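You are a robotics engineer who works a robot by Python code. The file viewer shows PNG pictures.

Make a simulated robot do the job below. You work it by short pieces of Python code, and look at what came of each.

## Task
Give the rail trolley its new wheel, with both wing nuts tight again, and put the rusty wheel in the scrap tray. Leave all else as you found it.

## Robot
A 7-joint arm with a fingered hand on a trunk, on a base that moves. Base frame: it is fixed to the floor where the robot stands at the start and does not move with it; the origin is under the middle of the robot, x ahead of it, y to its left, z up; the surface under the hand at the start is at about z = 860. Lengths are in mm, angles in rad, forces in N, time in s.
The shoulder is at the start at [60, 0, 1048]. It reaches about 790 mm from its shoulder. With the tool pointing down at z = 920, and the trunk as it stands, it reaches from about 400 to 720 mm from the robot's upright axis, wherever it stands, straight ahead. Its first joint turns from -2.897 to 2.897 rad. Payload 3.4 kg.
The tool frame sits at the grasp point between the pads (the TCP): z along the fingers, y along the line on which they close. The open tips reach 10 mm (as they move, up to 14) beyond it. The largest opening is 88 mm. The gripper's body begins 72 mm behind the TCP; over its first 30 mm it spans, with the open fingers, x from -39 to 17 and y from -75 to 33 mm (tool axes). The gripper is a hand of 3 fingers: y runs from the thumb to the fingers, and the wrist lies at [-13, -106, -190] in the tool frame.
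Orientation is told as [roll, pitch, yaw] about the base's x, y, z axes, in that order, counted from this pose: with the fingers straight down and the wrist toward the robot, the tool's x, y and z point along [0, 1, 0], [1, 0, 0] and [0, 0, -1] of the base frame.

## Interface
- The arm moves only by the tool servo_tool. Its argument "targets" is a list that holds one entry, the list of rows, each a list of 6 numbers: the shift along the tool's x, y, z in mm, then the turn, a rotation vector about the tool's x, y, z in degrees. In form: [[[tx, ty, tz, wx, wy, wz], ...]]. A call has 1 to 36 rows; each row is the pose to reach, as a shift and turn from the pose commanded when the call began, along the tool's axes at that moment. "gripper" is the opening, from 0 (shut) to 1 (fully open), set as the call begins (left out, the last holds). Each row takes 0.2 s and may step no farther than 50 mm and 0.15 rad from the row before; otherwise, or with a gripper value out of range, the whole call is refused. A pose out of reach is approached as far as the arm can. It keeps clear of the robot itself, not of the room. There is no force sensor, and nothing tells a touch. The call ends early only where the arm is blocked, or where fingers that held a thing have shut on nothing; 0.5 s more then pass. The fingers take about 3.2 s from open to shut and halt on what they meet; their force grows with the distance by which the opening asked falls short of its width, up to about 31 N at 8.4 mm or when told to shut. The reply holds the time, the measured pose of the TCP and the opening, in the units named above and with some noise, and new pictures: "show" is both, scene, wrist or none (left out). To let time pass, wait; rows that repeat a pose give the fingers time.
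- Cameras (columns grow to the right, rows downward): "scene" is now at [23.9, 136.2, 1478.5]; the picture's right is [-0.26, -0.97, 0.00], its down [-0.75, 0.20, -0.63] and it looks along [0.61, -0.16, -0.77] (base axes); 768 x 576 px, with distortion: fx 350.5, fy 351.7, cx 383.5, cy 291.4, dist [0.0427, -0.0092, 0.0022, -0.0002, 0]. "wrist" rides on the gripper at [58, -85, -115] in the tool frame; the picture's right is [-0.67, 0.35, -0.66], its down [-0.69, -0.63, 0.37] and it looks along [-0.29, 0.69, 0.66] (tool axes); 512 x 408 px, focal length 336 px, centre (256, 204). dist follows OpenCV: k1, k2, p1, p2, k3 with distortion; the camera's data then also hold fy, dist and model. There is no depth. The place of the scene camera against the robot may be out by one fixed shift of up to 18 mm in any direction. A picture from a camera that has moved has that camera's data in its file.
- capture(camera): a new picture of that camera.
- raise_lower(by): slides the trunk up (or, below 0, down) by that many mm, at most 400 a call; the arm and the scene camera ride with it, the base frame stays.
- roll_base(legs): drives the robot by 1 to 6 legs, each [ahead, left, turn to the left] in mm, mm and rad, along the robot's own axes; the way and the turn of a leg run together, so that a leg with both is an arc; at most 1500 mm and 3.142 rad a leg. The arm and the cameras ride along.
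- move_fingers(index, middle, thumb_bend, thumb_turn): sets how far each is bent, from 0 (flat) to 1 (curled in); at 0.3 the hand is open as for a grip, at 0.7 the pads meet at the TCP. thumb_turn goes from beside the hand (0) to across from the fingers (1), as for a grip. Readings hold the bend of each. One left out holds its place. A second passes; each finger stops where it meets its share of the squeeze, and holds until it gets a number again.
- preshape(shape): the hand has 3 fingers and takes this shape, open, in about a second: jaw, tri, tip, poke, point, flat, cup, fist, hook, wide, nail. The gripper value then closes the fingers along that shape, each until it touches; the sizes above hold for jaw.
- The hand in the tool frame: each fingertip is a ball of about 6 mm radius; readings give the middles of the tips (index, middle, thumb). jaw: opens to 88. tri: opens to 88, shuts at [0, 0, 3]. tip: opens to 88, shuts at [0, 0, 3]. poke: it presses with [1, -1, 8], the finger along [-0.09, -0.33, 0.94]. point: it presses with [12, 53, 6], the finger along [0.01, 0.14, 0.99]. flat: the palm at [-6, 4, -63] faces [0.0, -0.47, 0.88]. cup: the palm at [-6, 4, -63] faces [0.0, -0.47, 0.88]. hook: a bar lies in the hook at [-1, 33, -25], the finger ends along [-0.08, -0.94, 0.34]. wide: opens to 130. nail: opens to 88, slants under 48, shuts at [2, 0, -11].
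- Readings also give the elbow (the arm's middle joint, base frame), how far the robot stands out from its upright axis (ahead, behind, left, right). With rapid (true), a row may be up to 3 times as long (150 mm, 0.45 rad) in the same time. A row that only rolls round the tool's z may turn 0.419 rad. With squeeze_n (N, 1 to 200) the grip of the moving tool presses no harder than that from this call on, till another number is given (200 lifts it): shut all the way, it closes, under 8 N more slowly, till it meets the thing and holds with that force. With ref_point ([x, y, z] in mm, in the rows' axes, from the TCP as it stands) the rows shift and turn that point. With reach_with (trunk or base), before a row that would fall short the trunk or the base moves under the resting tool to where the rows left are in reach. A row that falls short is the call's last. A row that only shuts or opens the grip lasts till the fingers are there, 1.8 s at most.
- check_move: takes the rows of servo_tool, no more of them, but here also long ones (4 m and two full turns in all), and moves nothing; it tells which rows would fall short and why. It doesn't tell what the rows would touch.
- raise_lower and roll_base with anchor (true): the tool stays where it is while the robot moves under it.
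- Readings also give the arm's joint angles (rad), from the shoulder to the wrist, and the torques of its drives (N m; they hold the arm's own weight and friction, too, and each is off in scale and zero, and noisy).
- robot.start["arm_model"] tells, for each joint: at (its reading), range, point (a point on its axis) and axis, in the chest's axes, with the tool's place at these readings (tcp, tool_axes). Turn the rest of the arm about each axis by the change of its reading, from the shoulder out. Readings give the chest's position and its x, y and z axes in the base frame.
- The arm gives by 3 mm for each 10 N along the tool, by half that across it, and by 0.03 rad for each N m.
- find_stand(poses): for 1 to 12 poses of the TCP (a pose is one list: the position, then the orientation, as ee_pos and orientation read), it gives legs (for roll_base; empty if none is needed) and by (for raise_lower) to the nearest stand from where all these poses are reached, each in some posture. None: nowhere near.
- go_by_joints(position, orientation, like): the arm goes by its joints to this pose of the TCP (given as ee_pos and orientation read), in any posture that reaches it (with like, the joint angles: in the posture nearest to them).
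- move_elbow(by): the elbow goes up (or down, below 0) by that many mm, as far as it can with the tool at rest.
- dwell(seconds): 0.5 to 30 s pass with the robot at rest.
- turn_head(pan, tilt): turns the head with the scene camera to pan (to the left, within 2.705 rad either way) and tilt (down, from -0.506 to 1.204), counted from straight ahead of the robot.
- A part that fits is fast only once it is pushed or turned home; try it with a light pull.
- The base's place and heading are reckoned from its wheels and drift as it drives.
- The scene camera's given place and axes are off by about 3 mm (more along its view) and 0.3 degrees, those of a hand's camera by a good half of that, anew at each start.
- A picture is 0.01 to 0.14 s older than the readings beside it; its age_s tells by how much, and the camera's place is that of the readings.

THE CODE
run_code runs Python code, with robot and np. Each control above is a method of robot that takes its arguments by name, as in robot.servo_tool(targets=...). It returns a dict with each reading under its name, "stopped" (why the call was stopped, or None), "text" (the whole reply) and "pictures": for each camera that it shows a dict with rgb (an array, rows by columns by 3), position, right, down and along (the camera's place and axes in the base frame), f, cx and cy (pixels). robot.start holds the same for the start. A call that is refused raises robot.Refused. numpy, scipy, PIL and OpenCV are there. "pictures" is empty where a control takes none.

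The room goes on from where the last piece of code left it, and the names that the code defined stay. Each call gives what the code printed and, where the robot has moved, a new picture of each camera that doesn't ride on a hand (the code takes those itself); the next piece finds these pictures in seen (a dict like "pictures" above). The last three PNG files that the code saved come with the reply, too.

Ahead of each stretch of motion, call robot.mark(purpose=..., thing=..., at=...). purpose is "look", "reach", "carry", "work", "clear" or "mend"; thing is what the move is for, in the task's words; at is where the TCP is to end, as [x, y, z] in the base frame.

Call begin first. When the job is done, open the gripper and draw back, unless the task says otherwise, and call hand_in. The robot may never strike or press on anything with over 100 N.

Request:
begin()

```text
The code runs in /workdir/runs/start0.
time_s: 0.0
ee_pos: [464.6, 23.1, 1124.7]
orientation: [0.0, -0.002, 0.0]
opening: 87.6
shape: jaw
bend: [0.3, 0.3, 0.3, 0.97]
fingertips: [[5.4, 48.7, 2.3], [-9.1, 50.2, 3.5], [0.4, -49.9, 0.7]]
joint angles: [0.056, -0.182, 0.079, 1.845, -0.002, 0.833, 0.026]
joint torques: [0.18, -6.6, 0.09, -3.41, -0.07, -0.44, 0.01]
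elbow: [47.9, 2.1, 1309.3]
trunk travel left (down, up): [-521.0, 69.0]
robot x, y, heading: [0.8, -1.3, -0.005]
stands out: [528.0, 245.0, 239.0, 237.0]
chest position: [-0.1, 1.3, 1046.3]
chest axes: [[1.0, 0.0, 0.0005], [0.0, 1.0, -0.0006], [-0.0005, 0.0006, 1.0]]
head pan, tilt: [-0.26, 0.885]
at 0 s; pictures: scene
```

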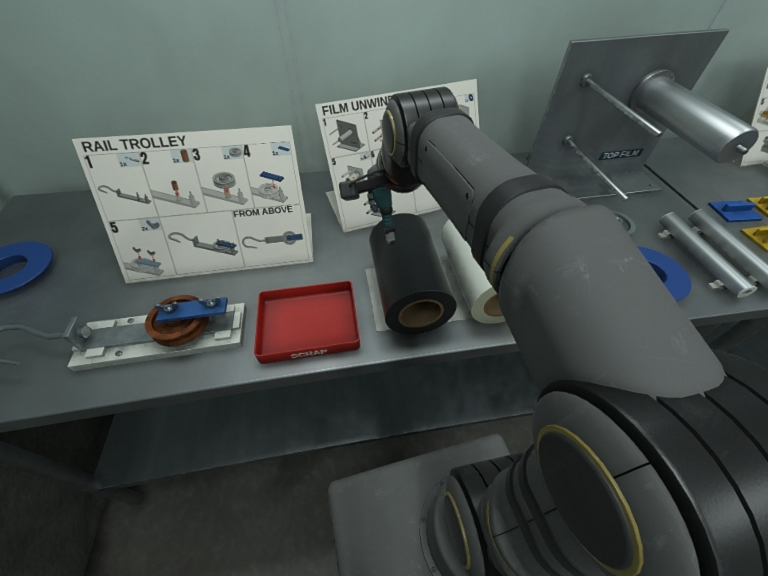

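```python
import cv2, pprint
from PIL import Image
s=robot.start
print(s.keys())
print({k:v for k,v in s.items() if k not in('pictures','text')})
p=s['pictures']['scene']
print({k:v for k,v in p.items() if k!='rgb'})
def crop(p,box,scale,name):
    im=Image.fromarray(p['rgb'] if isinstance(p,dict) else p).crop(box)
    im=im.resize((int(im.width*scale),int(im.height*scale)),Image.BICUBIC); im.save(name)
crop(p,(60,110,330,300),4.5,'a.png')
crop(p,(0,260,270,400),4.5,'b.png')
w=robot.capture(camera='wrist')
print(w.keys())
Image.fromarray(w['pictures']['wrist']['rgb']).save('c.png')
```

```text
dict_keys(['stopped', 'text', 'time_s', 'ee_pos', 'orientation', 'opening', 'shape', 'bend', 'fingertips', 'joint angles', 'joint torques', 'elbow', 'trunk travel left (down, up)', 'robot x, y, heading', 'stands out', 'chest position', 'chest axes', 'head pan, tilt', 'pictures', 'arm_model'])
{'stopped': None, 'time_s': 0.0, 'ee_pos': [464.6, 23.1, 1124.7], 'orientation': [0.0, -0.002, 0.0], 'opening': 87.6, 'shape': 'jaw', 'bend': [0.3, 0.3, 0.3, 0.97], 'fingertips': [[5.4, 48.7, 2.3], [-9.1, 50.2, 3.5], [0.4, -49.9, 0.7]], 'joint angles': [0.056, -0.182, 0.079, 1.845, -0.002, 0.833, 0.026], 'joint torques': [0.18, -6.6, 0.09, -3.41, -0.07, -0.44, 0.01], 'elbow': [47.9, 2.1, 1309.3], 'trunk travel left (down, up)': [-521.0, 69.0], 'robot x, y, heading': [0.8, -1.3, -0.005], 'stands out': [528.0, 245.0, 239.0, 237.0], 'chest position': [-0.1, 1.3, 1046.3], 'chest axes': [[1.0, 0.0, 0.0005], [0.0, 1.0, -0.0006], [-0.0005, 0.0006, 1.0]], 'head pan, tilt': [-0.26, 0.885], 'arm_model': {'at': [0.05603, -0.18151, 0.07854, 1.84429, -0.00209, 0.8327, 0.02688], 'range': [[-2.86234, 2.86234], [-1.46608, 2.05949], [-2.56563, 2.56563], [0.03491, 2.56563], [-2.86234, 2.86234], [-2.00713, 2.00713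], [-3.00197, 3.00197]], 'point': [[60.5, -0.5, -153.2], [60.6, -0.6, 0.3], [46.5, 0.2, 77.2], [47.4, 2.7, 262.6], [149.6, 5.2, 287.5], [359.8, 9.4, 267.8], [401.9, 9.5, 211.9]], 'axis': [[-0.0005, 0.0006, -1.0], [0.056, 0.9984, 0.0005], [-0.1797, 0.0096, 0.9837], [-0.0213, 0.9997, -0.0136], [0.9955, 0.02, -0.0929], [-0.0215, 0.9996, -0.0157], [0.6013, 0.0004, -0.799]], 'slides': [False, False, False, False, False, False, False], 'tcp': [465.6, 22.2, 78.0], 'tool_axes': [[-0.0001, 1.0, 0.0005], [1.0, 0.0001, -0.0006], [-0.0006, 0.0005, -1.0]]}}
{'position': array([  23.9,  136.2, 1478.5]), 'right': array([-2.576e-01, -9.663e-01,  4.000e-04]), 'down': array([-0.7478,  0.1991, -0.6333]), 'along': array([ 0.6118, -0.1634, -0.7739]), 'f': 350.5, 'cx': 383.5, 'cy': 291.4, 'fy': 351.7, 'dist': array([ 0.0427, -0.0092,  0.0022, -0.0002,  0.    ]), 'model': 'radial', 'age_s': 0.113}
dict_keys(['stopped', 'text', 'taken', 'pictures'])
at 0 s; pictures: a.png, b.png, c.png
```

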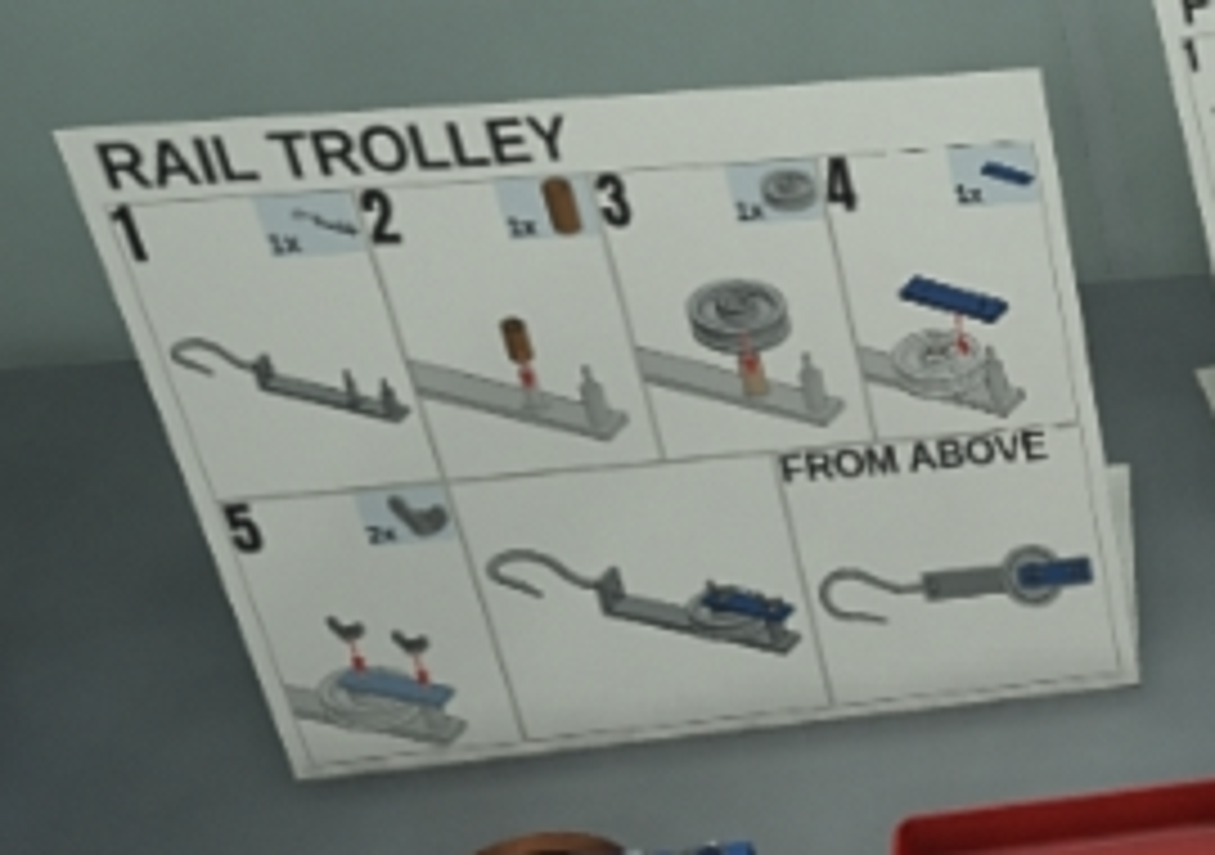

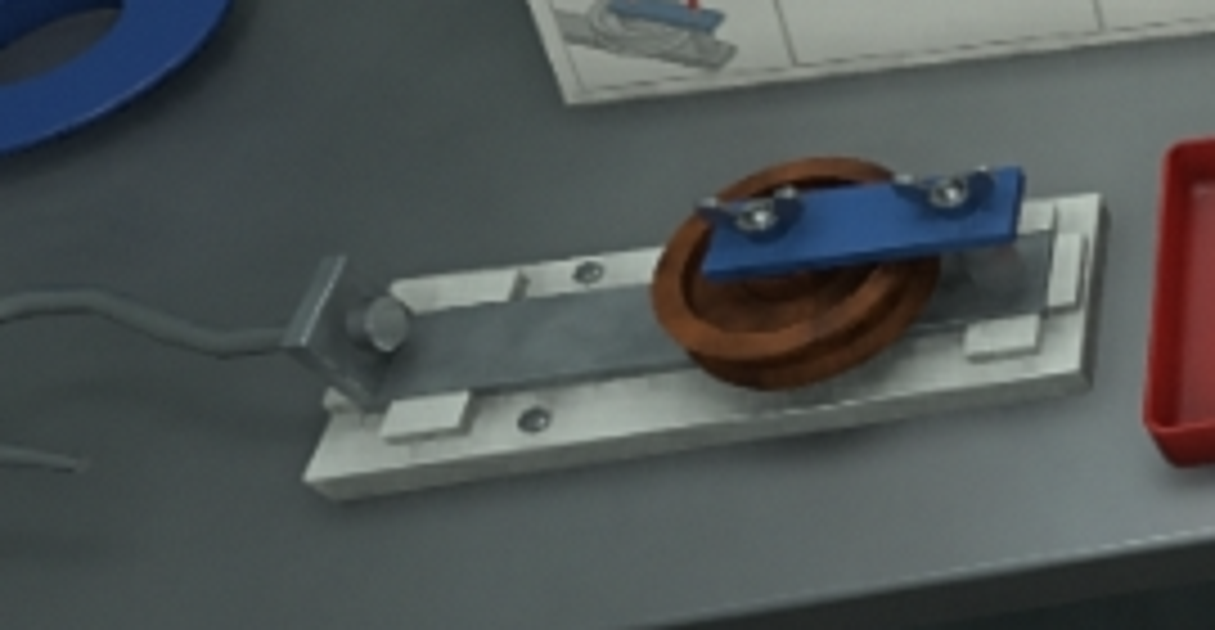

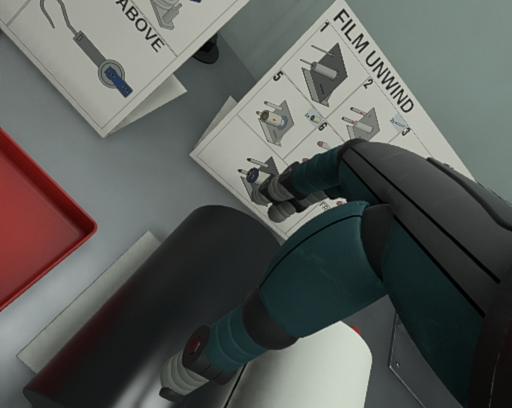

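```python
def ray(p,u,v):
    K=np.array([[p['f'],0,p['cx']],[0,p.get('fy',p['f']),p['cy']],[0,0,1]])
    d=np.array(p.get('dist',np.zeros(5)),float)
    n=cv2.undistortPoints(np.array([[[u,v]]],float),K,d)[0,0]
    r=np.array(p['right'])*n[0]+np.array(p['down'])*n[1]+np.array(p['along'])
    return np.array(p['position'],float), r/np.linalg.norm(r)
def onz(p,u,v,z):
    o,r=ray(p,u,v); return o+r*(z-o[2])/r[2]
def proj(p,X):
    X=np.atleast_2d(np.array(X,float))-p['position']
    c=np.stack([X@p['right'],X@p['down'],X@p['along']],1)
    K=np.array([[p['f'],0,p['cx']],[0,p.get('fy',p['f']),p['cy']],[0,0,1]])
    d=np.array(p.get('dist',np.zeros(5)),float)
    return cv2.projectPoints(c,np.zeros(3),np.zeros(3),K,d)[0][:,0]
def tri(obs):
    A=np.zeros((3,3));b=np.zeros(3);R=[]
    for p,u,v in obs:
        o,r=ray(p,u,v);M=np.eye(3)-np.outer(r,r);A+=M;b+=M@o;R.append((o,M))
    X=np.linalg.solve(A,b)
    return X,[float(np.linalg.norm(M@(X-o))) for o,M in R]
np.set_printoptions(precision=3,suppress=True)
P0=p
for n,(u,v,z) in dict(nutL=(168,308,920),nutR=(211,302,920),tray1=(257,362,862),tray2=(359,350,862),tray3=(351,282,885),edge1=(0,422,860),edge2=(500,347,860),card1=(126,283,860),card2=(313,262,860)).items(): print(n,onz(p,u,v,z))
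robot.mark(purpose='look',thing='new wheel',at=s['ee_pos'])
r=robot.turn_head(pan=0.6,tilt=0.8)
P1=r['pictures']['scene']
print(r['text'])
```

```text
nutL [534.113 435.933 920.   ]
nutR [527.951 356.921 920.   ]
tray1 [404.355 288.388 862.   ]
tray2 [378.36   92.081 862.   ]
tray3 [537.956  74.142 885.   ]
edge1 [406.45  707.798 860.   ]
edge2 [ 313.925 -183.595  860.   ]
card1 [688.901 566.406 860.   ]
card2 [646.638 148.196 860.   ]
time_s: 1.6
ee_pos: [464.5, 23.1, 1124.4]
orientation: [-0.002, -0.004, 0.0]
opening: 87.6
shape: jaw
bend: [0.3, 0.3, 0.3, 0.97]
fingertips: [[5.4, 48.7, 2.3], [-9.1, 50.2, 3.5], [0.4, -49.9, 0.7]]
joint angles: [0.056, -0.183, 0.079, 1.847, -0.003, 0.831, 0.028]
joint torques: [0.18, -6.72, 0.0, -3.48, -0.05, -0.43, 0.0]
elbow: [47.9, 2.1, 1309.3]
trunk travel left (down, up): [-521.0, 69.0]
robot x, y, heading: [0.8, -1.3, -0.005]
stands out: [528.0, 245.0, 274.0, 237.0]
chest position: [-0.1, 1.3, 1046.3]
chest axes: [[1.0, 0.0, 0.0005], [0.0, 1.0, -0.0006], [-0.0005, 0.0006, 1.0]]
head pan, tilt: [0.6, 0.799]
at 2 s; pictures: scene
```

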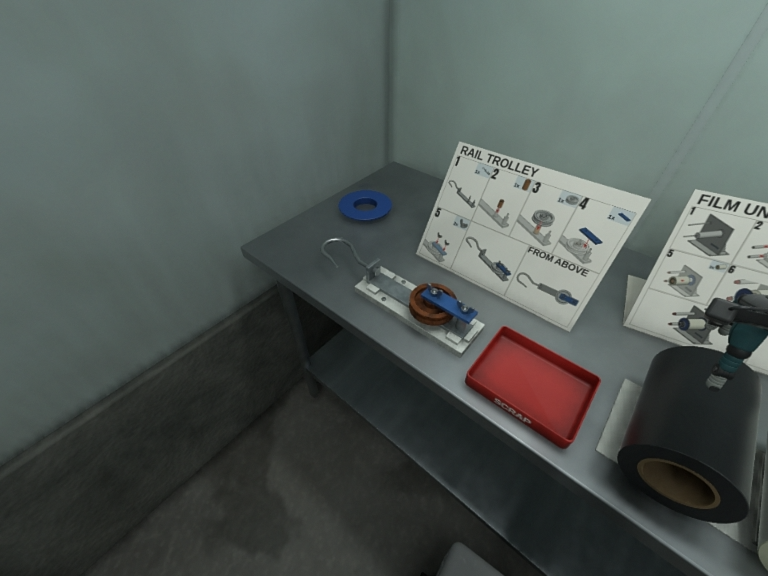

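```python
crop(P1,(310,220,520,370),5.5,'a.png')
r=robot.turn_head(pan=-0.95,tilt=0.7)
P2=r['pictures']['scene']
crop(P0,(570,150,768,320),5,'b.png')
print({k:v for k,v in P2.items() if k!='rgb'})
```

```text
{'position': array([  -3.4,   78.6, 1495.9]), 'right': array([-0.813, -0.582, -0.   ]), 'down': array([-0.375,  0.524, -0.765]), 'along': array([ 0.446, -0.622, -0.644]), 'f': 350.5, 'cx': 383.5, 'cy': 291.4, 'fy': 351.7, 'dist': array([ 0.043, -0.009,  0.002, -0.   ,  0.   ]), 'model': 'radial', 'age_s': 0.117}
at 4 s; pictures: scene, a.png, b.png
```

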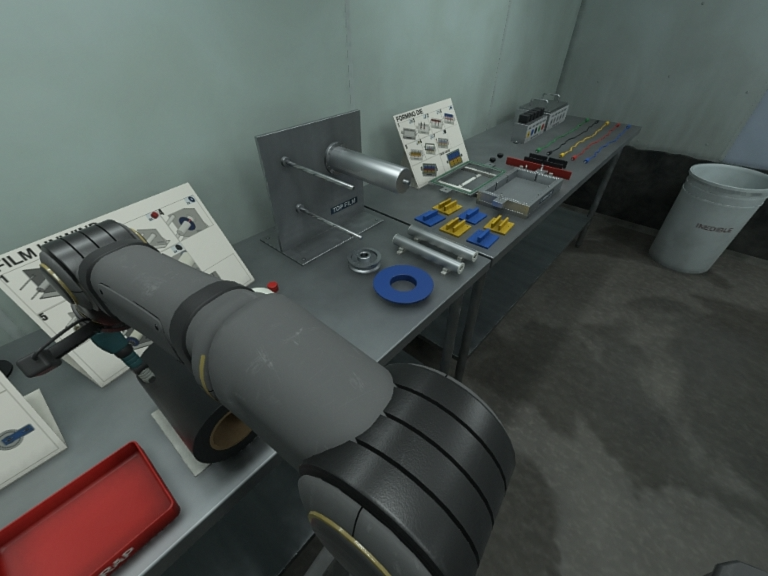

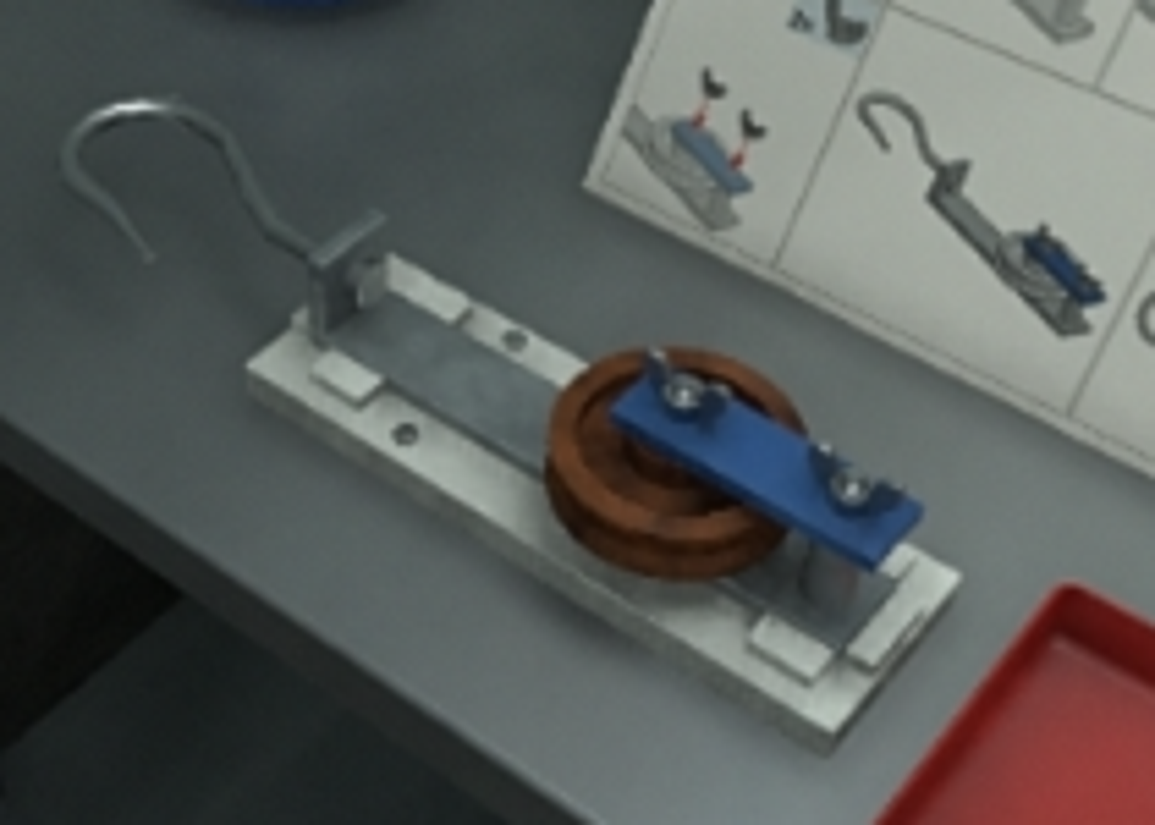

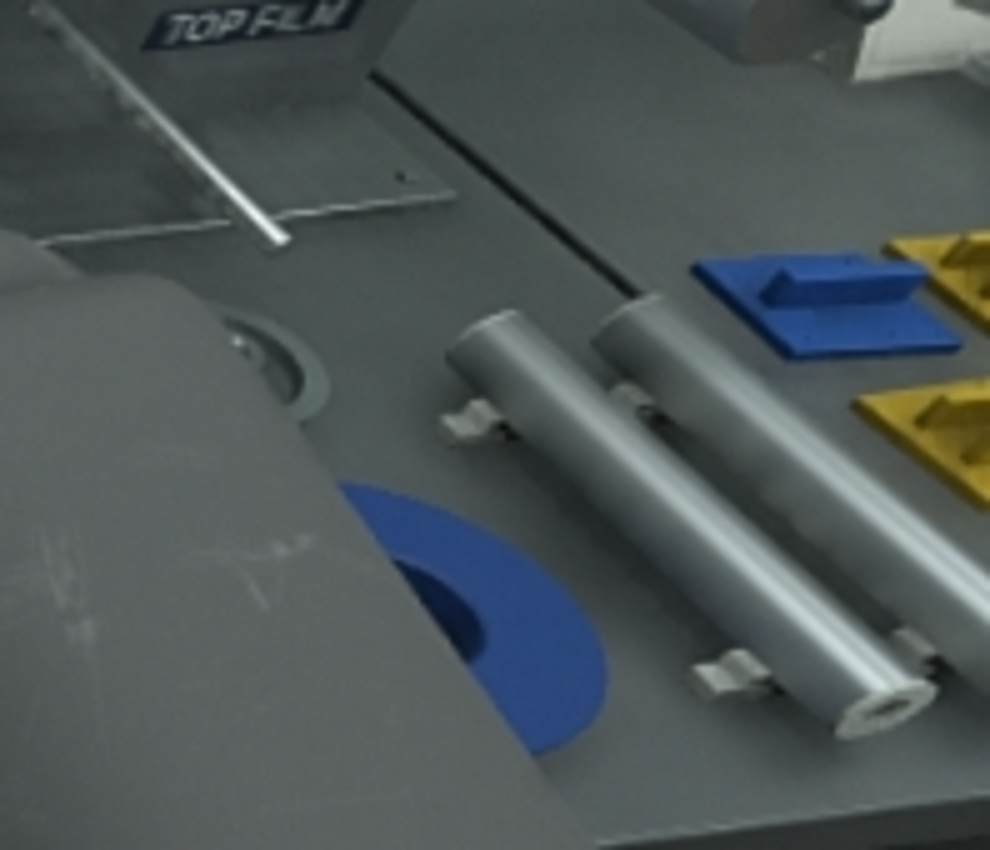

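```python
crop(P2,(250,130,490,320),5,'a.png')
print('new wheel',onz(P2,365,256,888),onz(P2,347,257,888),onz(P2,383,256,888))
for uv in [(490,262),(380,363),(280,452),(125,576)]: print('edge',onz(P2,*uv,860))
for uv in [(241,248),(400,361),(705,576),(394,161)]: print('edge',onz(P1,*uv,860))
print(tri([(P0,760/4.5,260+217/4.5),(P1,310+683/5.5,220+396/5.5)]))
print(tri([(P0,947/4.5,260+194/4.5),(P1,310+852/5.5,220+488/5.5)]))
for z in (910,920,930):
    print(onz(P0,760/4.5-.5,260+217/4.5-.5,z),onz(P1,310+683/5.5-.5,220+396/5.5-.5,z),onz(P0,947/4.5-.5,260+194/4.5-.5,z),onz(P1,310+852/5.5-.5,220+488/5.5-.5,z))
print(P1['position'])
print(onz(P1,310+548/5.5,220+445/5.5,910),onz(P1,310+808/5.5,220+440/5.5,910))
```

```text
new wheel [ 560.71  -611.872  888.   ] [ 601.961 -575.717  888.   ] [ 515.95  -643.929  888.   ]
edge [ 249.378 -844.324  860.   ]
edge [ 296.962 -327.097  860.   ]
edge [327.195 -60.928 860.   ]
edge [372.352 179.968 860.   ]
edge [431.544 980.597 860.   ]
edge [371.195 412.633 860.   ]
edge [ 323.069 -110.324  860.   ]
edge [1119.523  917.928  860.   ]
(array([490.816, 409.548, 966.165]), [0.13874634789303586, 0.1387463478933983])
(array([473.129, 334.698, 978.505]), [0.24047166347960355, 0.24047166347985433])
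[543.781 440.65  910.   ] [542.641 432.605 910.   ] [535.899 362.832 910.   ] [535.888 352.89  910.   ]
[534.636 435.295 920.   ] [533.502 428.767 920.   ] [526.892 358.846 920.   ] [526.865 350.436 920.   ]
[525.491 429.94  930.   ] [524.362 424.93  930.   ] [517.886 354.859 930.   ] [517.843 347.982 930.   ]
[  16.   211.5 1486.2]
[486.542 462.71  910.   ] [548.762 377.181 910.   ]
at 4 s; pictures: a.png
```

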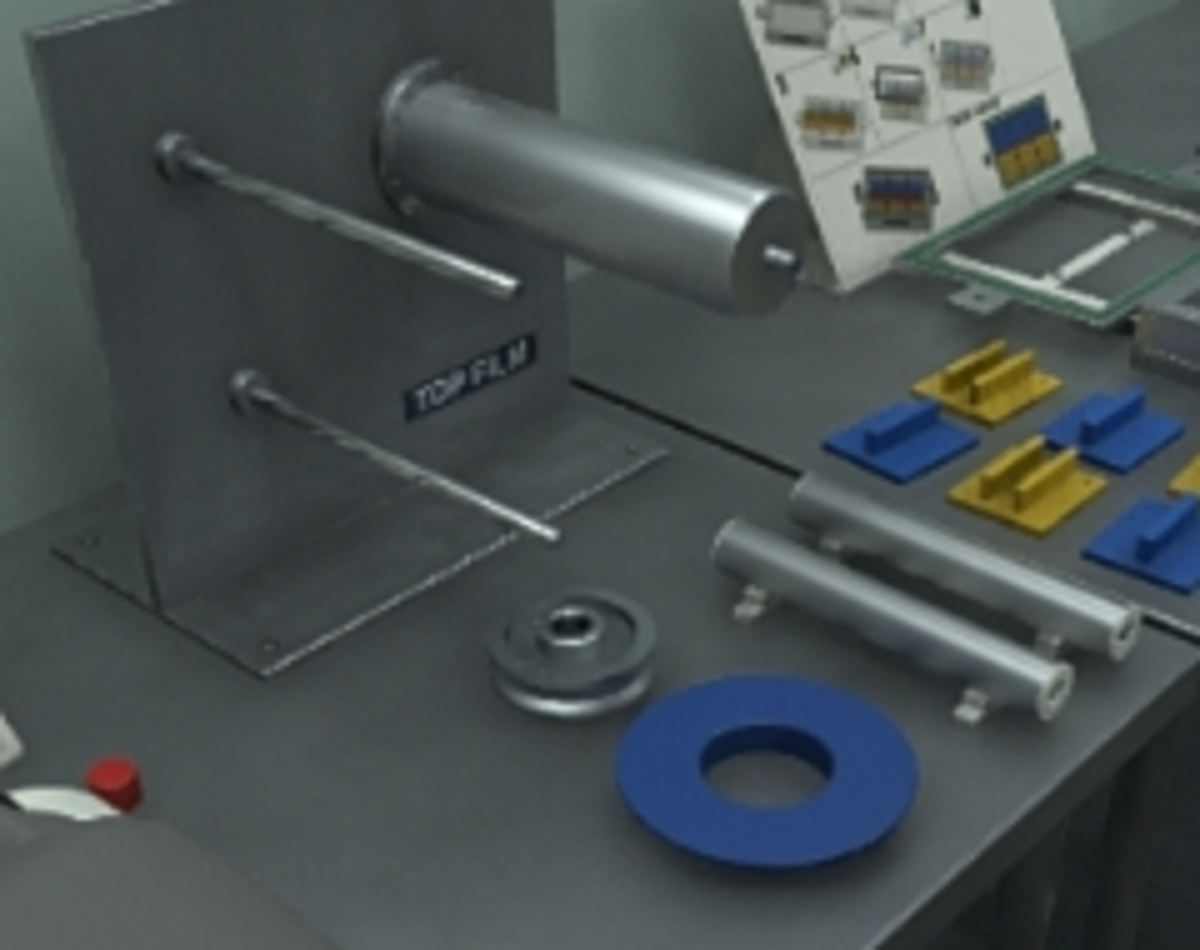

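```python
from scipy.spatial.transform import Rotation as Rot
from scipy.optimize import least_squares
AM=s['arm_model']
R0=np.array([[0,1,0],[1,0,0],[0,0,-1.]]).T
def o2R(o): return Rot.from_euler('xyz',o).as_matrix()@R0
def R2o(R): return Rot.from_matrix(R@R0.T).as_euler('xyz')
qa=np.array(AM['at']);PT=np.array(AM['point']);AX=np.array(AM['axis']);RG=np.array(AM['range'])
def fk(q):
    R=np.eye(3);t=np.zeros(3);pts=[]
    for i in range(7):
        pts.append(R@PT[i]+t)
        Ri=Rot.from_rotvec(AX[i]/np.linalg.norm(AX[i])*(q[i]-qa[i])).as_matrix()
        t=R@(PT[i]-Ri@PT[i])+t;R=R@Ri
    return R@np.array(AM['tcp'])+t,R@np.array(AM['tool_axes']).T,np.array(pts)
def ik(p,R,q0):
    def f(q):
        a,b,_=fk(q)
        return np.r_[a-p,200*Rot.from_matrix(b@R.T).as_rotvec(),0.5*(q-q0)]
    r=least_squares(f,np.clip(q0,RG[:,0]+.051,RG[:,1]-.051),bounds=(RG[:,0]+.05,RG[:,1]-.05))
    return r.x,np.linalg.norm(r.fun[:6])
for x in (450,520,580):
  for cz in (1046,):
    print('x',x,'chest',cz)
    q0,e=ik(np.array([x,0,930-cz]),o2R([0,0,0]),qa)
    for sg in (1,-1):
        q=q0
        for y in range(0,151,15):
            q,e=ik(np.array([x,0,930-cz]),o2R([0,0,np.radians(sg*y)]),q)
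            if y%30==0: print(sg*y,q.round(2),round(e,1),fk(q)[2][3].round())
for z in (150,250,350): print(onz(P0,330,485,z),onz(P0,500,435,z))
print(tri([(P0,72,139),(P1,458,142)]),tri([(P0,291,125),(P1,651,198)]),tri([(P0,126,283),(P1,416,253)]))
```

```text
x 450 chest 1046
0 [ 0.09 -0.    0.04  2.33  0.14  0.18 -0.18] 0.0 [ 94.  -2. 261.]
30 [ 0.25  0.09  0.04  2.22  0.94  0.52 -1.49] 0.0 [116. -13. 257.]
60 [ 0.32  0.25  0.05  2.    0.83  0.89 -1.86] 0.0 [155. -30. 244.]
90 [ 0.33  0.43  0.08  1.74  0.63  1.22 -2.12] 0.0 [195. -43. 222.]
120 [ 0.28  0.6   0.13  1.49  0.41  1.5  -2.38] 0.0 [229. -45. 197.]
150 [ 0.21  0.71  0.18  1.32  0.17  1.7  -2.68] 0.0 [253. -35. 176.]
0 [ 0.09 -0.    0.04  2.33  0.14  0.18 -0.18] 0.0 [ 94.  -2. 261.]
-30 [-0.02  0.03  0.13  2.28 -0.96  0.48  1.46] 0.0 [103.   4. 259.]
-60 [-0.12  0.18  0.15  2.11 -0.89  0.89  1.9 ] 0.0 [139.  14. 251.]
-90 [-0.17  0.36  0.13  1.86 -0.71  1.24  2.21] 0.0 [181.  24. 232.]
-120 [-0.16  0.53  0.08  1.6  -0.49  1.51  2.49] 0.0 [219.  28. 208.]
-150 [-0.12  0.66  0.02  1.38 -0.24  1.71  2.8 ] 0.0 [246.  22. 185.]
x 520 chest 1046
0 [ 0.11  0.23  0.08  2.03  0.01  0.23 -0.04] 0.0 [153.  -8. 246.]
30 [ 0.75  0.39  0.67  1.92  0.4   0.44 -1.03] 0.0 [165. -69. 231.]
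60 [ 0.82  0.6   0.76  1.67  0.29  0.8  -1.43] 0.0 [ 193. -107.  201.]
90 [ 0.71  0.82  0.77  1.35  0.12  1.21 -1.72] 0.0 [ 233. -118.  160.]
120 [ 0.53  1.01  0.77  0.99 -0.06  1.63 -2.04] 0.0 [275. -99. 117.]
150 [ 0.21  1.1   0.4   0.67 -0.01  1.96 -2.54] 1.3 [304. -40.  90.]
0 [ 0.11  0.23  0.08  2.03  0.01  0.23 -0.04] 0.0 [153.  -8. 246.]
-30 [-0.56  0.29 -0.49  1.99 -0.6   0.43  1.14] 0.0 [158.  41. 241.]
-60 [-0.69  0.46 -0.56  1.8  -0.53  0.8   1.59] 0.0 [181.  74. 221.]
-90 [-0.65  0.66 -0.58  1.5  -0.32  1.19  1.87] 0.0 [217.  95. 189.]
-120 [-0.53  0.87 -0.58  1.16 -0.1   1.58  2.16] 0.0 [258.  93. 146.]
-150 [-0.35  1.06 -0.57  0.79  0.14  1.93  2.53] 0.0 [294.  64. 102.]
x 580 chest 1046
0 [ 0.08  0.43  0.06  1.75 -0.02  0.32 -0.01] 0.0 [200. -10. 223.]
30 [ 0.6   0.59  0.59  1.62  0.17  0.51 -0.82] 0.0 [210. -80. 201.]
60 [ 0.67  0.82  0.74  1.33  0.11  0.9  -1.29] 0.0 [ 238. -112.  159.]
90 [ 0.52  1.07  0.76  0.87 -0.01  1.4  -1.64] 0.0 [281. -99. 103.]
120 [ 0.24  1.34  0.74  0.24 -0.15  1.91 -2.05] 13.4 [318. -39.  35.]
150 [ 0.15  1.23  0.36  0.39 -0.    1.96 -2.56] 36.6 [316. -26.  57.]
0 [ 0.08  0.43  0.06  1.75 -0.02  0.32 -0.01] 0.0 [200. -10. 223.]
-30 [-0.51  0.51 -0.51  1.7  -0.29  0.47  0.87] 0.0 [203.  60. 213.]
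-60 [-0.66  0.7  -0.67  1.48 -0.25  0.85  1.36] 0.0 [223.  99. 181.]
-90 [-0.58  0.93 -0.7   1.1  -0.1   1.31  1.7 ] 0.0 [261. 105. 134.]
-120 [-0.28  1.3  -0.64  0.32  0.06  1.93  2.08] 0.0 [314.  51.  44.]
-150 [-0.2   1.2  -0.35  0.46  0.    1.96  2.59] 30.0 [312.  37.  65.]
[315.87  242.878 150.   ] [ 315.87  -380.972  150.   ]
[293.892 234.848 250.   ] [ 293.892 -342.043  250.   ]
[271.915 226.818 350.   ] [ 271.915 -303.114  350.   ]
(array([ 839.917,  552.263, 1118.042]), [0.9376283927262937, 0.9376283927262621]) (array([ 790.272,  132.991, 1125.245]), [1.3707559485636882, 1.3707559485639216]) (array([665.716, 551.018, 882.842]), [0.9360034653109485, 0.9360034653108895])
at 4 s; pictures: none, as the robot has not moved
```

```python
robot.mark(purpose='reach',thing='wing nut',at=[500,380,1124])
robot.turn_head(pan=-0.2,tilt=0.8)
r=robot.roll_base(legs=[[14,403,-0.095]])
print(r['text'])
P3=r['pictures']['scene']; last=r
def wcap(name=None,scale=2):
    w=robot.capture(camera='wrist')['pictures']['wrist']
    if name: crop(w,(0,0,512,408),scale,name)
    return w
W3=wcap('a.png')
print({k:v for k,v in W3.items() if k!='rgb'})
```

```text
time_s: 7.7
ee_pos: [496.3, 371.8, 1125.0]
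orientation: [0.001, -0.003, -0.094]
opening: 87.6
shape: jaw
bend: [0.3, 0.3, 0.3, 0.97]
fingertips: [[5.4, 48.7, 2.3], [-9.1, 50.2, 3.5], [0.4, -49.9, 0.7]]
joint angles: [0.056, -0.182, 0.079, 1.847, -0.002, 0.831, 0.026]
joint torques: [-0.4, -6.59, 0.54, -3.45, -0.08, -0.42, 0.02]
elbow: [79.0, 394.6, 1308.9]
trunk travel left (down, up): [-521.0, 69.0]
robot x, y, heading: [30.1, 392.6, -0.095]
stands out: [528.0, 245.0, 261.0, 260.0]
chest position: [31.8, 394.7, 1046.1]
chest axes: [[0.9955, -0.0944, 0.0005], [0.0944, 0.9955, 0.0001], [-0.0005, 0.0, 1.0]]
head pan, tilt: [-0.201, 0.799]
{'position': array([ 416.6,  437.4, 1240.6]), 'right': array([ 0.282, -0.699,  0.657]), 'down': array([-0.692, -0.623, -0.365]), 'along': array([ 0.665, -0.351, -0.659]), 'f': 336.3, 'cx': 256.0, 'cy': 204.0, 'age_s': 0.1}
at 8 s; pictures: scene, a.png
```

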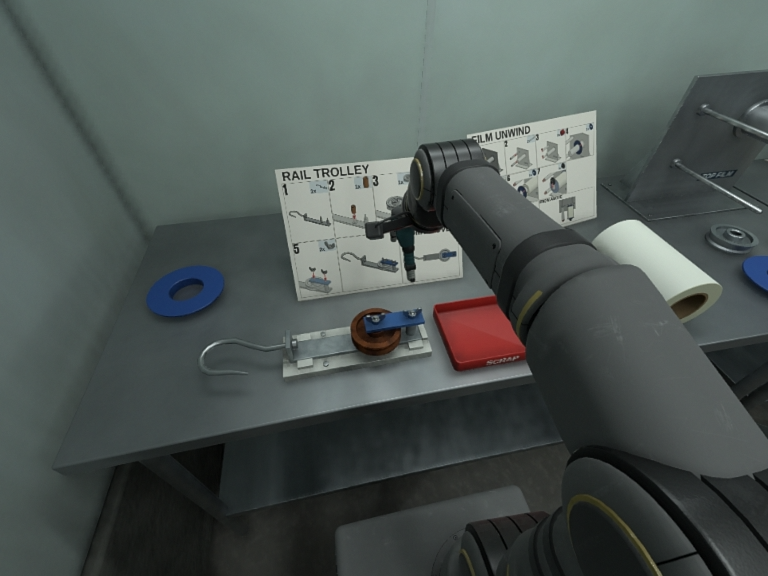

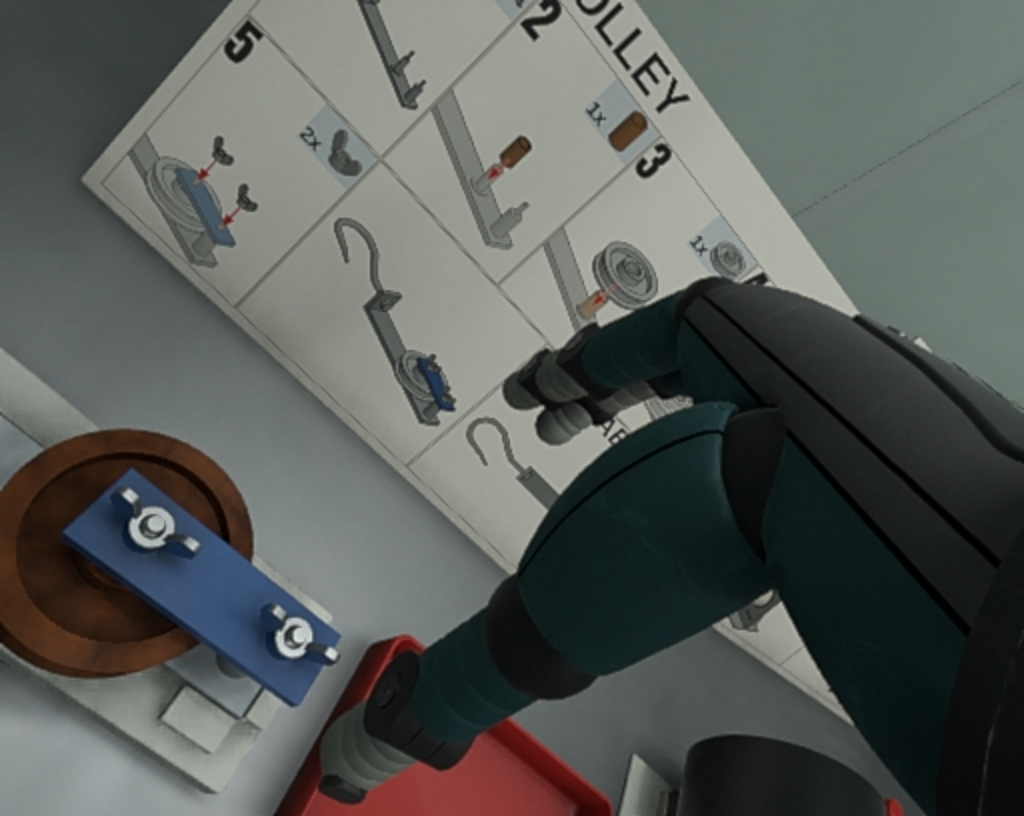

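```python
print(tri([(P3,376,319.5),(W3,76.5,261.5)]),tri([(P3,412,314),(W3,147.5,317.5)]))
crop(W3,(20,220,190,360),7,'a.png')
robot.mark(purpose='reach',thing='wing nut',at=[496,372,1025])
r=robot.raise_lower(by=-100); last=r
print(r['text'])
W4=wcap('b.png')
def scap(): return robot.capture(camera='scene')['pictures']['scene']
P4=scap()
crop(P4,(320,220,480,350),7,'c.png')
```

```text
(array([537.639, 408.503, 910.495]), [2.8844086605039205, 2.884408660504023]) (array([529.974, 326.137, 909.299]), [0.708388232395554, 0.7083882323956795])
time_s: 9.4
ee_pos: [496.4, 371.0, 1025.8]
orientation: [-0.001, -0.003, -0.092]
opening: 87.6
shape: jaw
bend: [0.3, 0.3, 0.3, 0.97]
fingertips: [[5.4, 48.7, 2.3], [-9.1, 50.2, 3.5], [0.4, -49.9, 0.7]]
joint angles: [0.058, -0.182, 0.079, 1.845, 0.0, 0.831, 0.024]
joint torques: [0.27, -6.04, 0.1, -3.37, -0.05, -0.51, 0.01]
elbow: [79.0, 390.4, 1205.6]
trunk travel left (down, up): [-421.0, 169.0]
robot x, y, heading: [30.1, 392.4, -0.095]
stands out: [528.0, 245.0, 261.0, 260.0]
chest position: [31.8, 393.6, 946.7]
chest axes: [[0.9955, -0.0943, 0.0005], [0.0943, 0.9955, -0.0006], [-0.0005, 0.0006, 1.0]]
head pan, tilt: [-0.201, 0.799]
at 9 s; pictures: scene, a.png, b.png, c.png
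```

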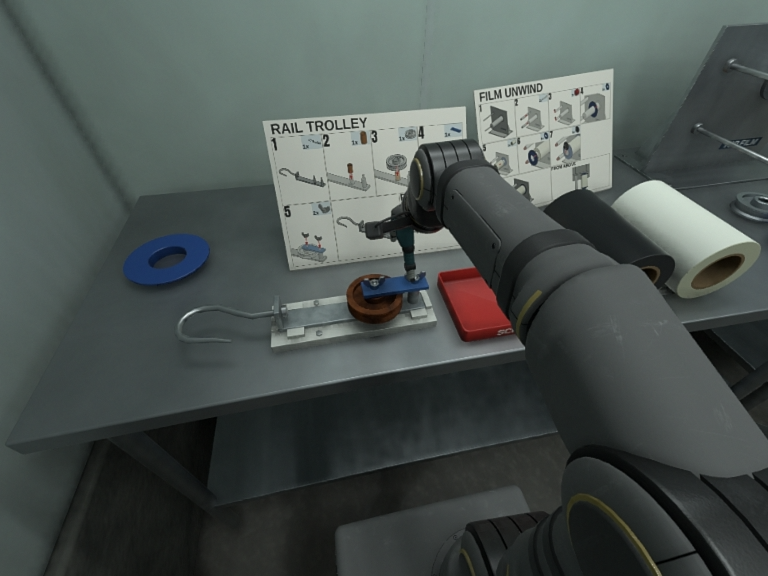

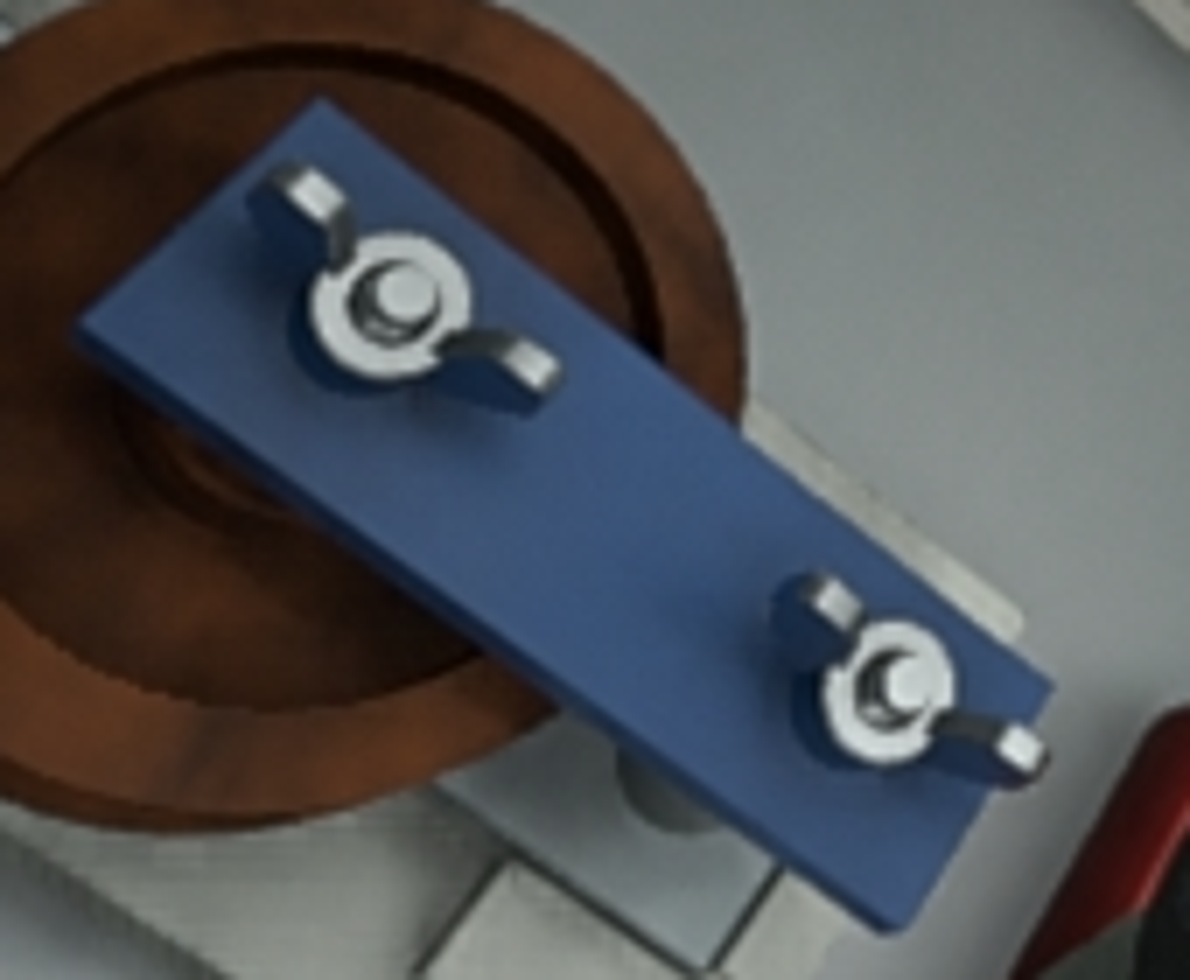

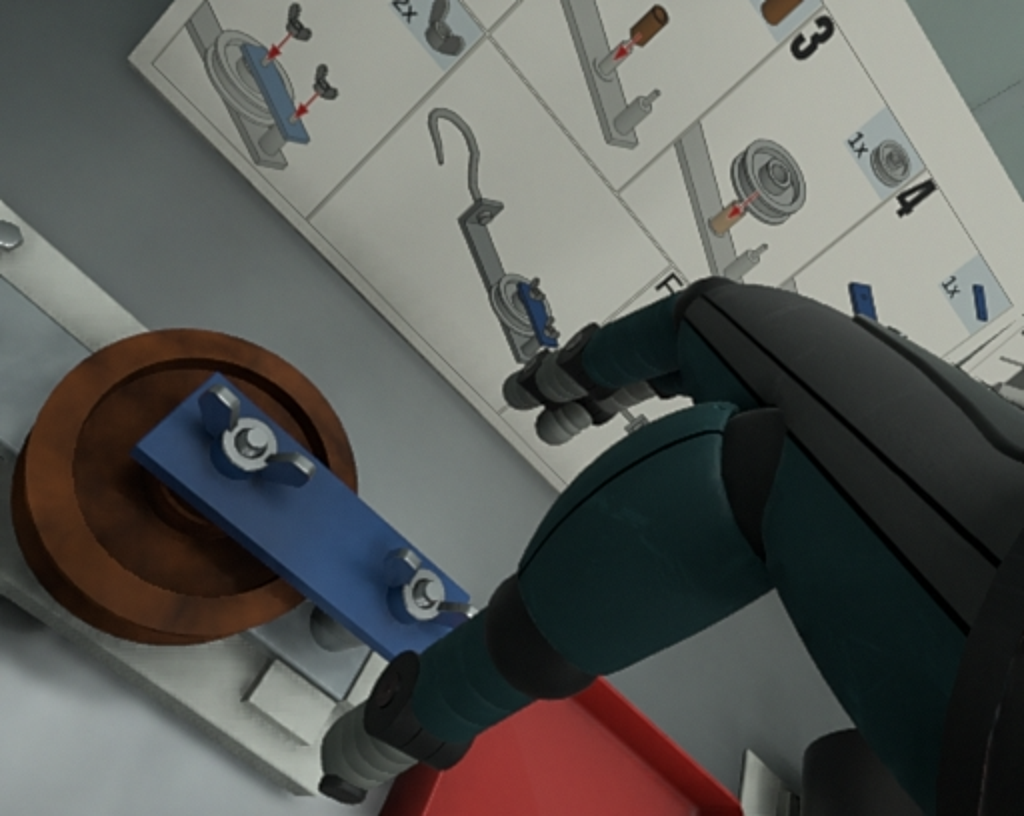

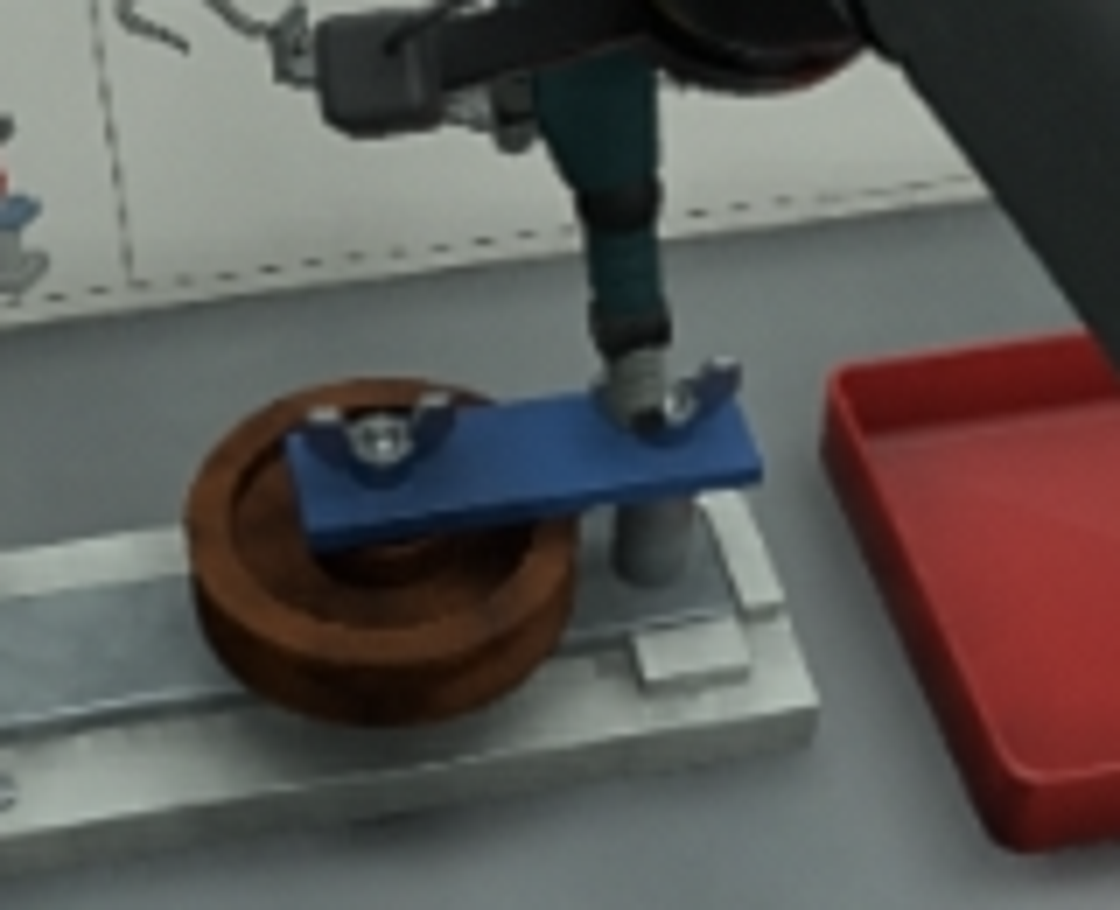

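```python
crop(W4,(50,170,250,340),6,'a.png')
def C(box,sc,u,v): return (box[0]+u/sc-.5, box[1]+v/sc-.5)
def tool2base(r,X): return np.array(r['ee_pos'])+np.array(X)@o2R(r['orientation']).T
ft=tool2base(last,last['fingertips'])
print(proj(W4,ft)*2,(proj(P4,ft)+.5-[320,220])*7)
crop(W4,(140,150,340,408),4,'b.png')
```

```text
[[528.897 389.545]
 [561.799 423.38 ]
 [365.797 755.398]] [[506.576  87.977]
 [562.227  81.249]
 [626.681 345.533]]
at 9 s; pictures: a.png, b.png
```

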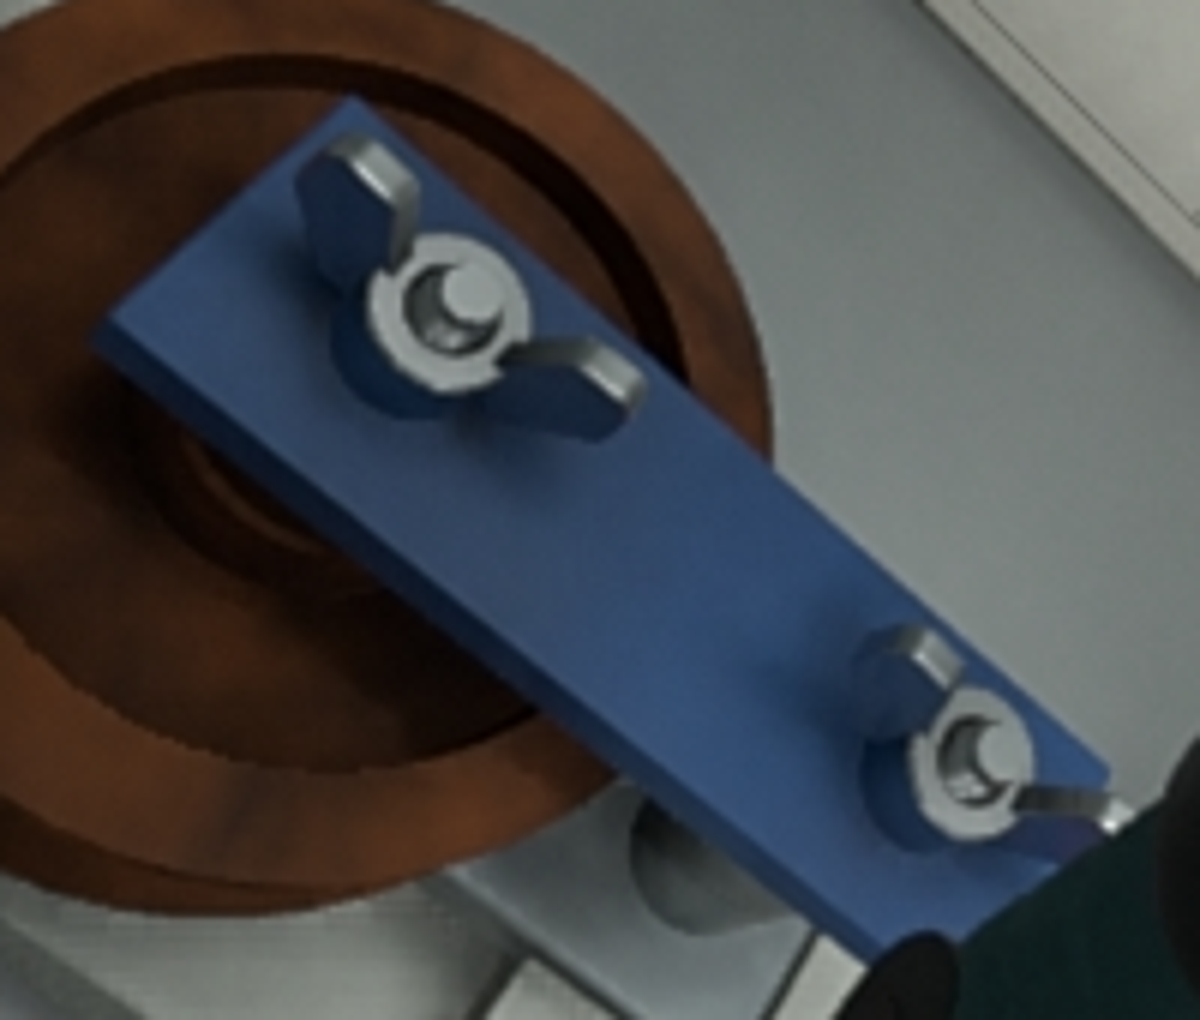

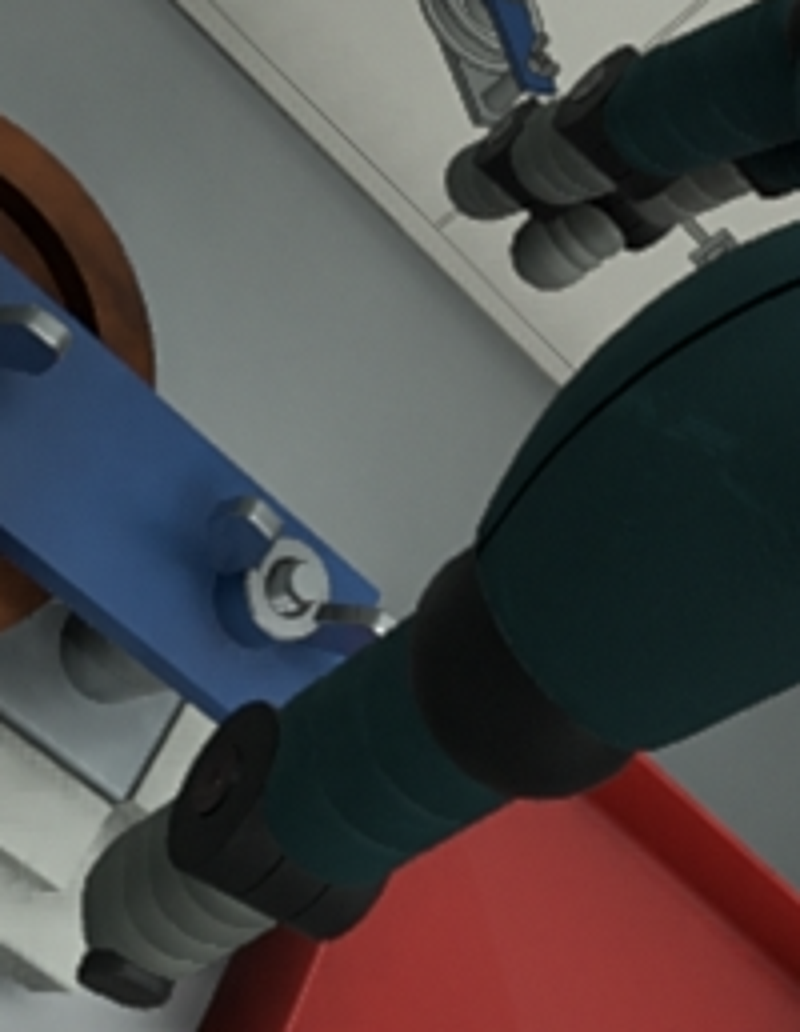

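```python
b3=(20,220);b4=(50,170)
F=dict(studL=((405,292),(471,293)),studR=((907,682),(1002,755)),bossL=((390,305),(450,313)),bossR=((888,692),(970,764)),
 cFL=((323,96),(355,95)),cNL=((82,319),(110,320)),cFR=((1056,686),(1110,768)),wLL=((315,194),(386,170)),wLR=((530,364),(617,372)),wRL=((835,603),(940,657)),wRR=((1020,746),(1120,812)),jig=((515,865),(528,960)))
T={}
for k,(a,b) in F.items():
    T[k],e=tri([(W3,*C(b3,7,*a)),(W4,*C(b4,6,*b))]);print(k,T[k],round(e[0],2))
print('cNR',onz(W3,*C(b3,7,900,928),T['cNL'][2]))
print(tri([(W3,83/2-.5,179/2-.5),(W4,128/2-.5,59/2-.5)]))
```

```text
studL [520.611 414.905 960.499] 0.07
studR [514.376 341.256 958.637] 0.24
bossL [520.346 414.838 955.527] 0.0
bossR [514.82  340.598 951.573] 0.53
cFL [541.07  434.545 943.431] 0.06
cNL [506.376 437.832 942.529] 0.22
cFR [531.042 316.391 939.784] 0.75
wLL [521.459 428.7   967.876] 0.23
wLR [518.338 400.569 968.583] 0.18
wRL [514.777 356.51  966.988] 0.33
wRR [514.326 326.558 962.48 ] 1.11
jig [492.5   353.787 889.538] 0.75
cNR [494.629 321.331 942.529]
(array([704.477, 560.595, 859.561]), [0.10182137989723682, 0.10182137989702869])
at 9 s; pictures: none, as the robot has not moved
```

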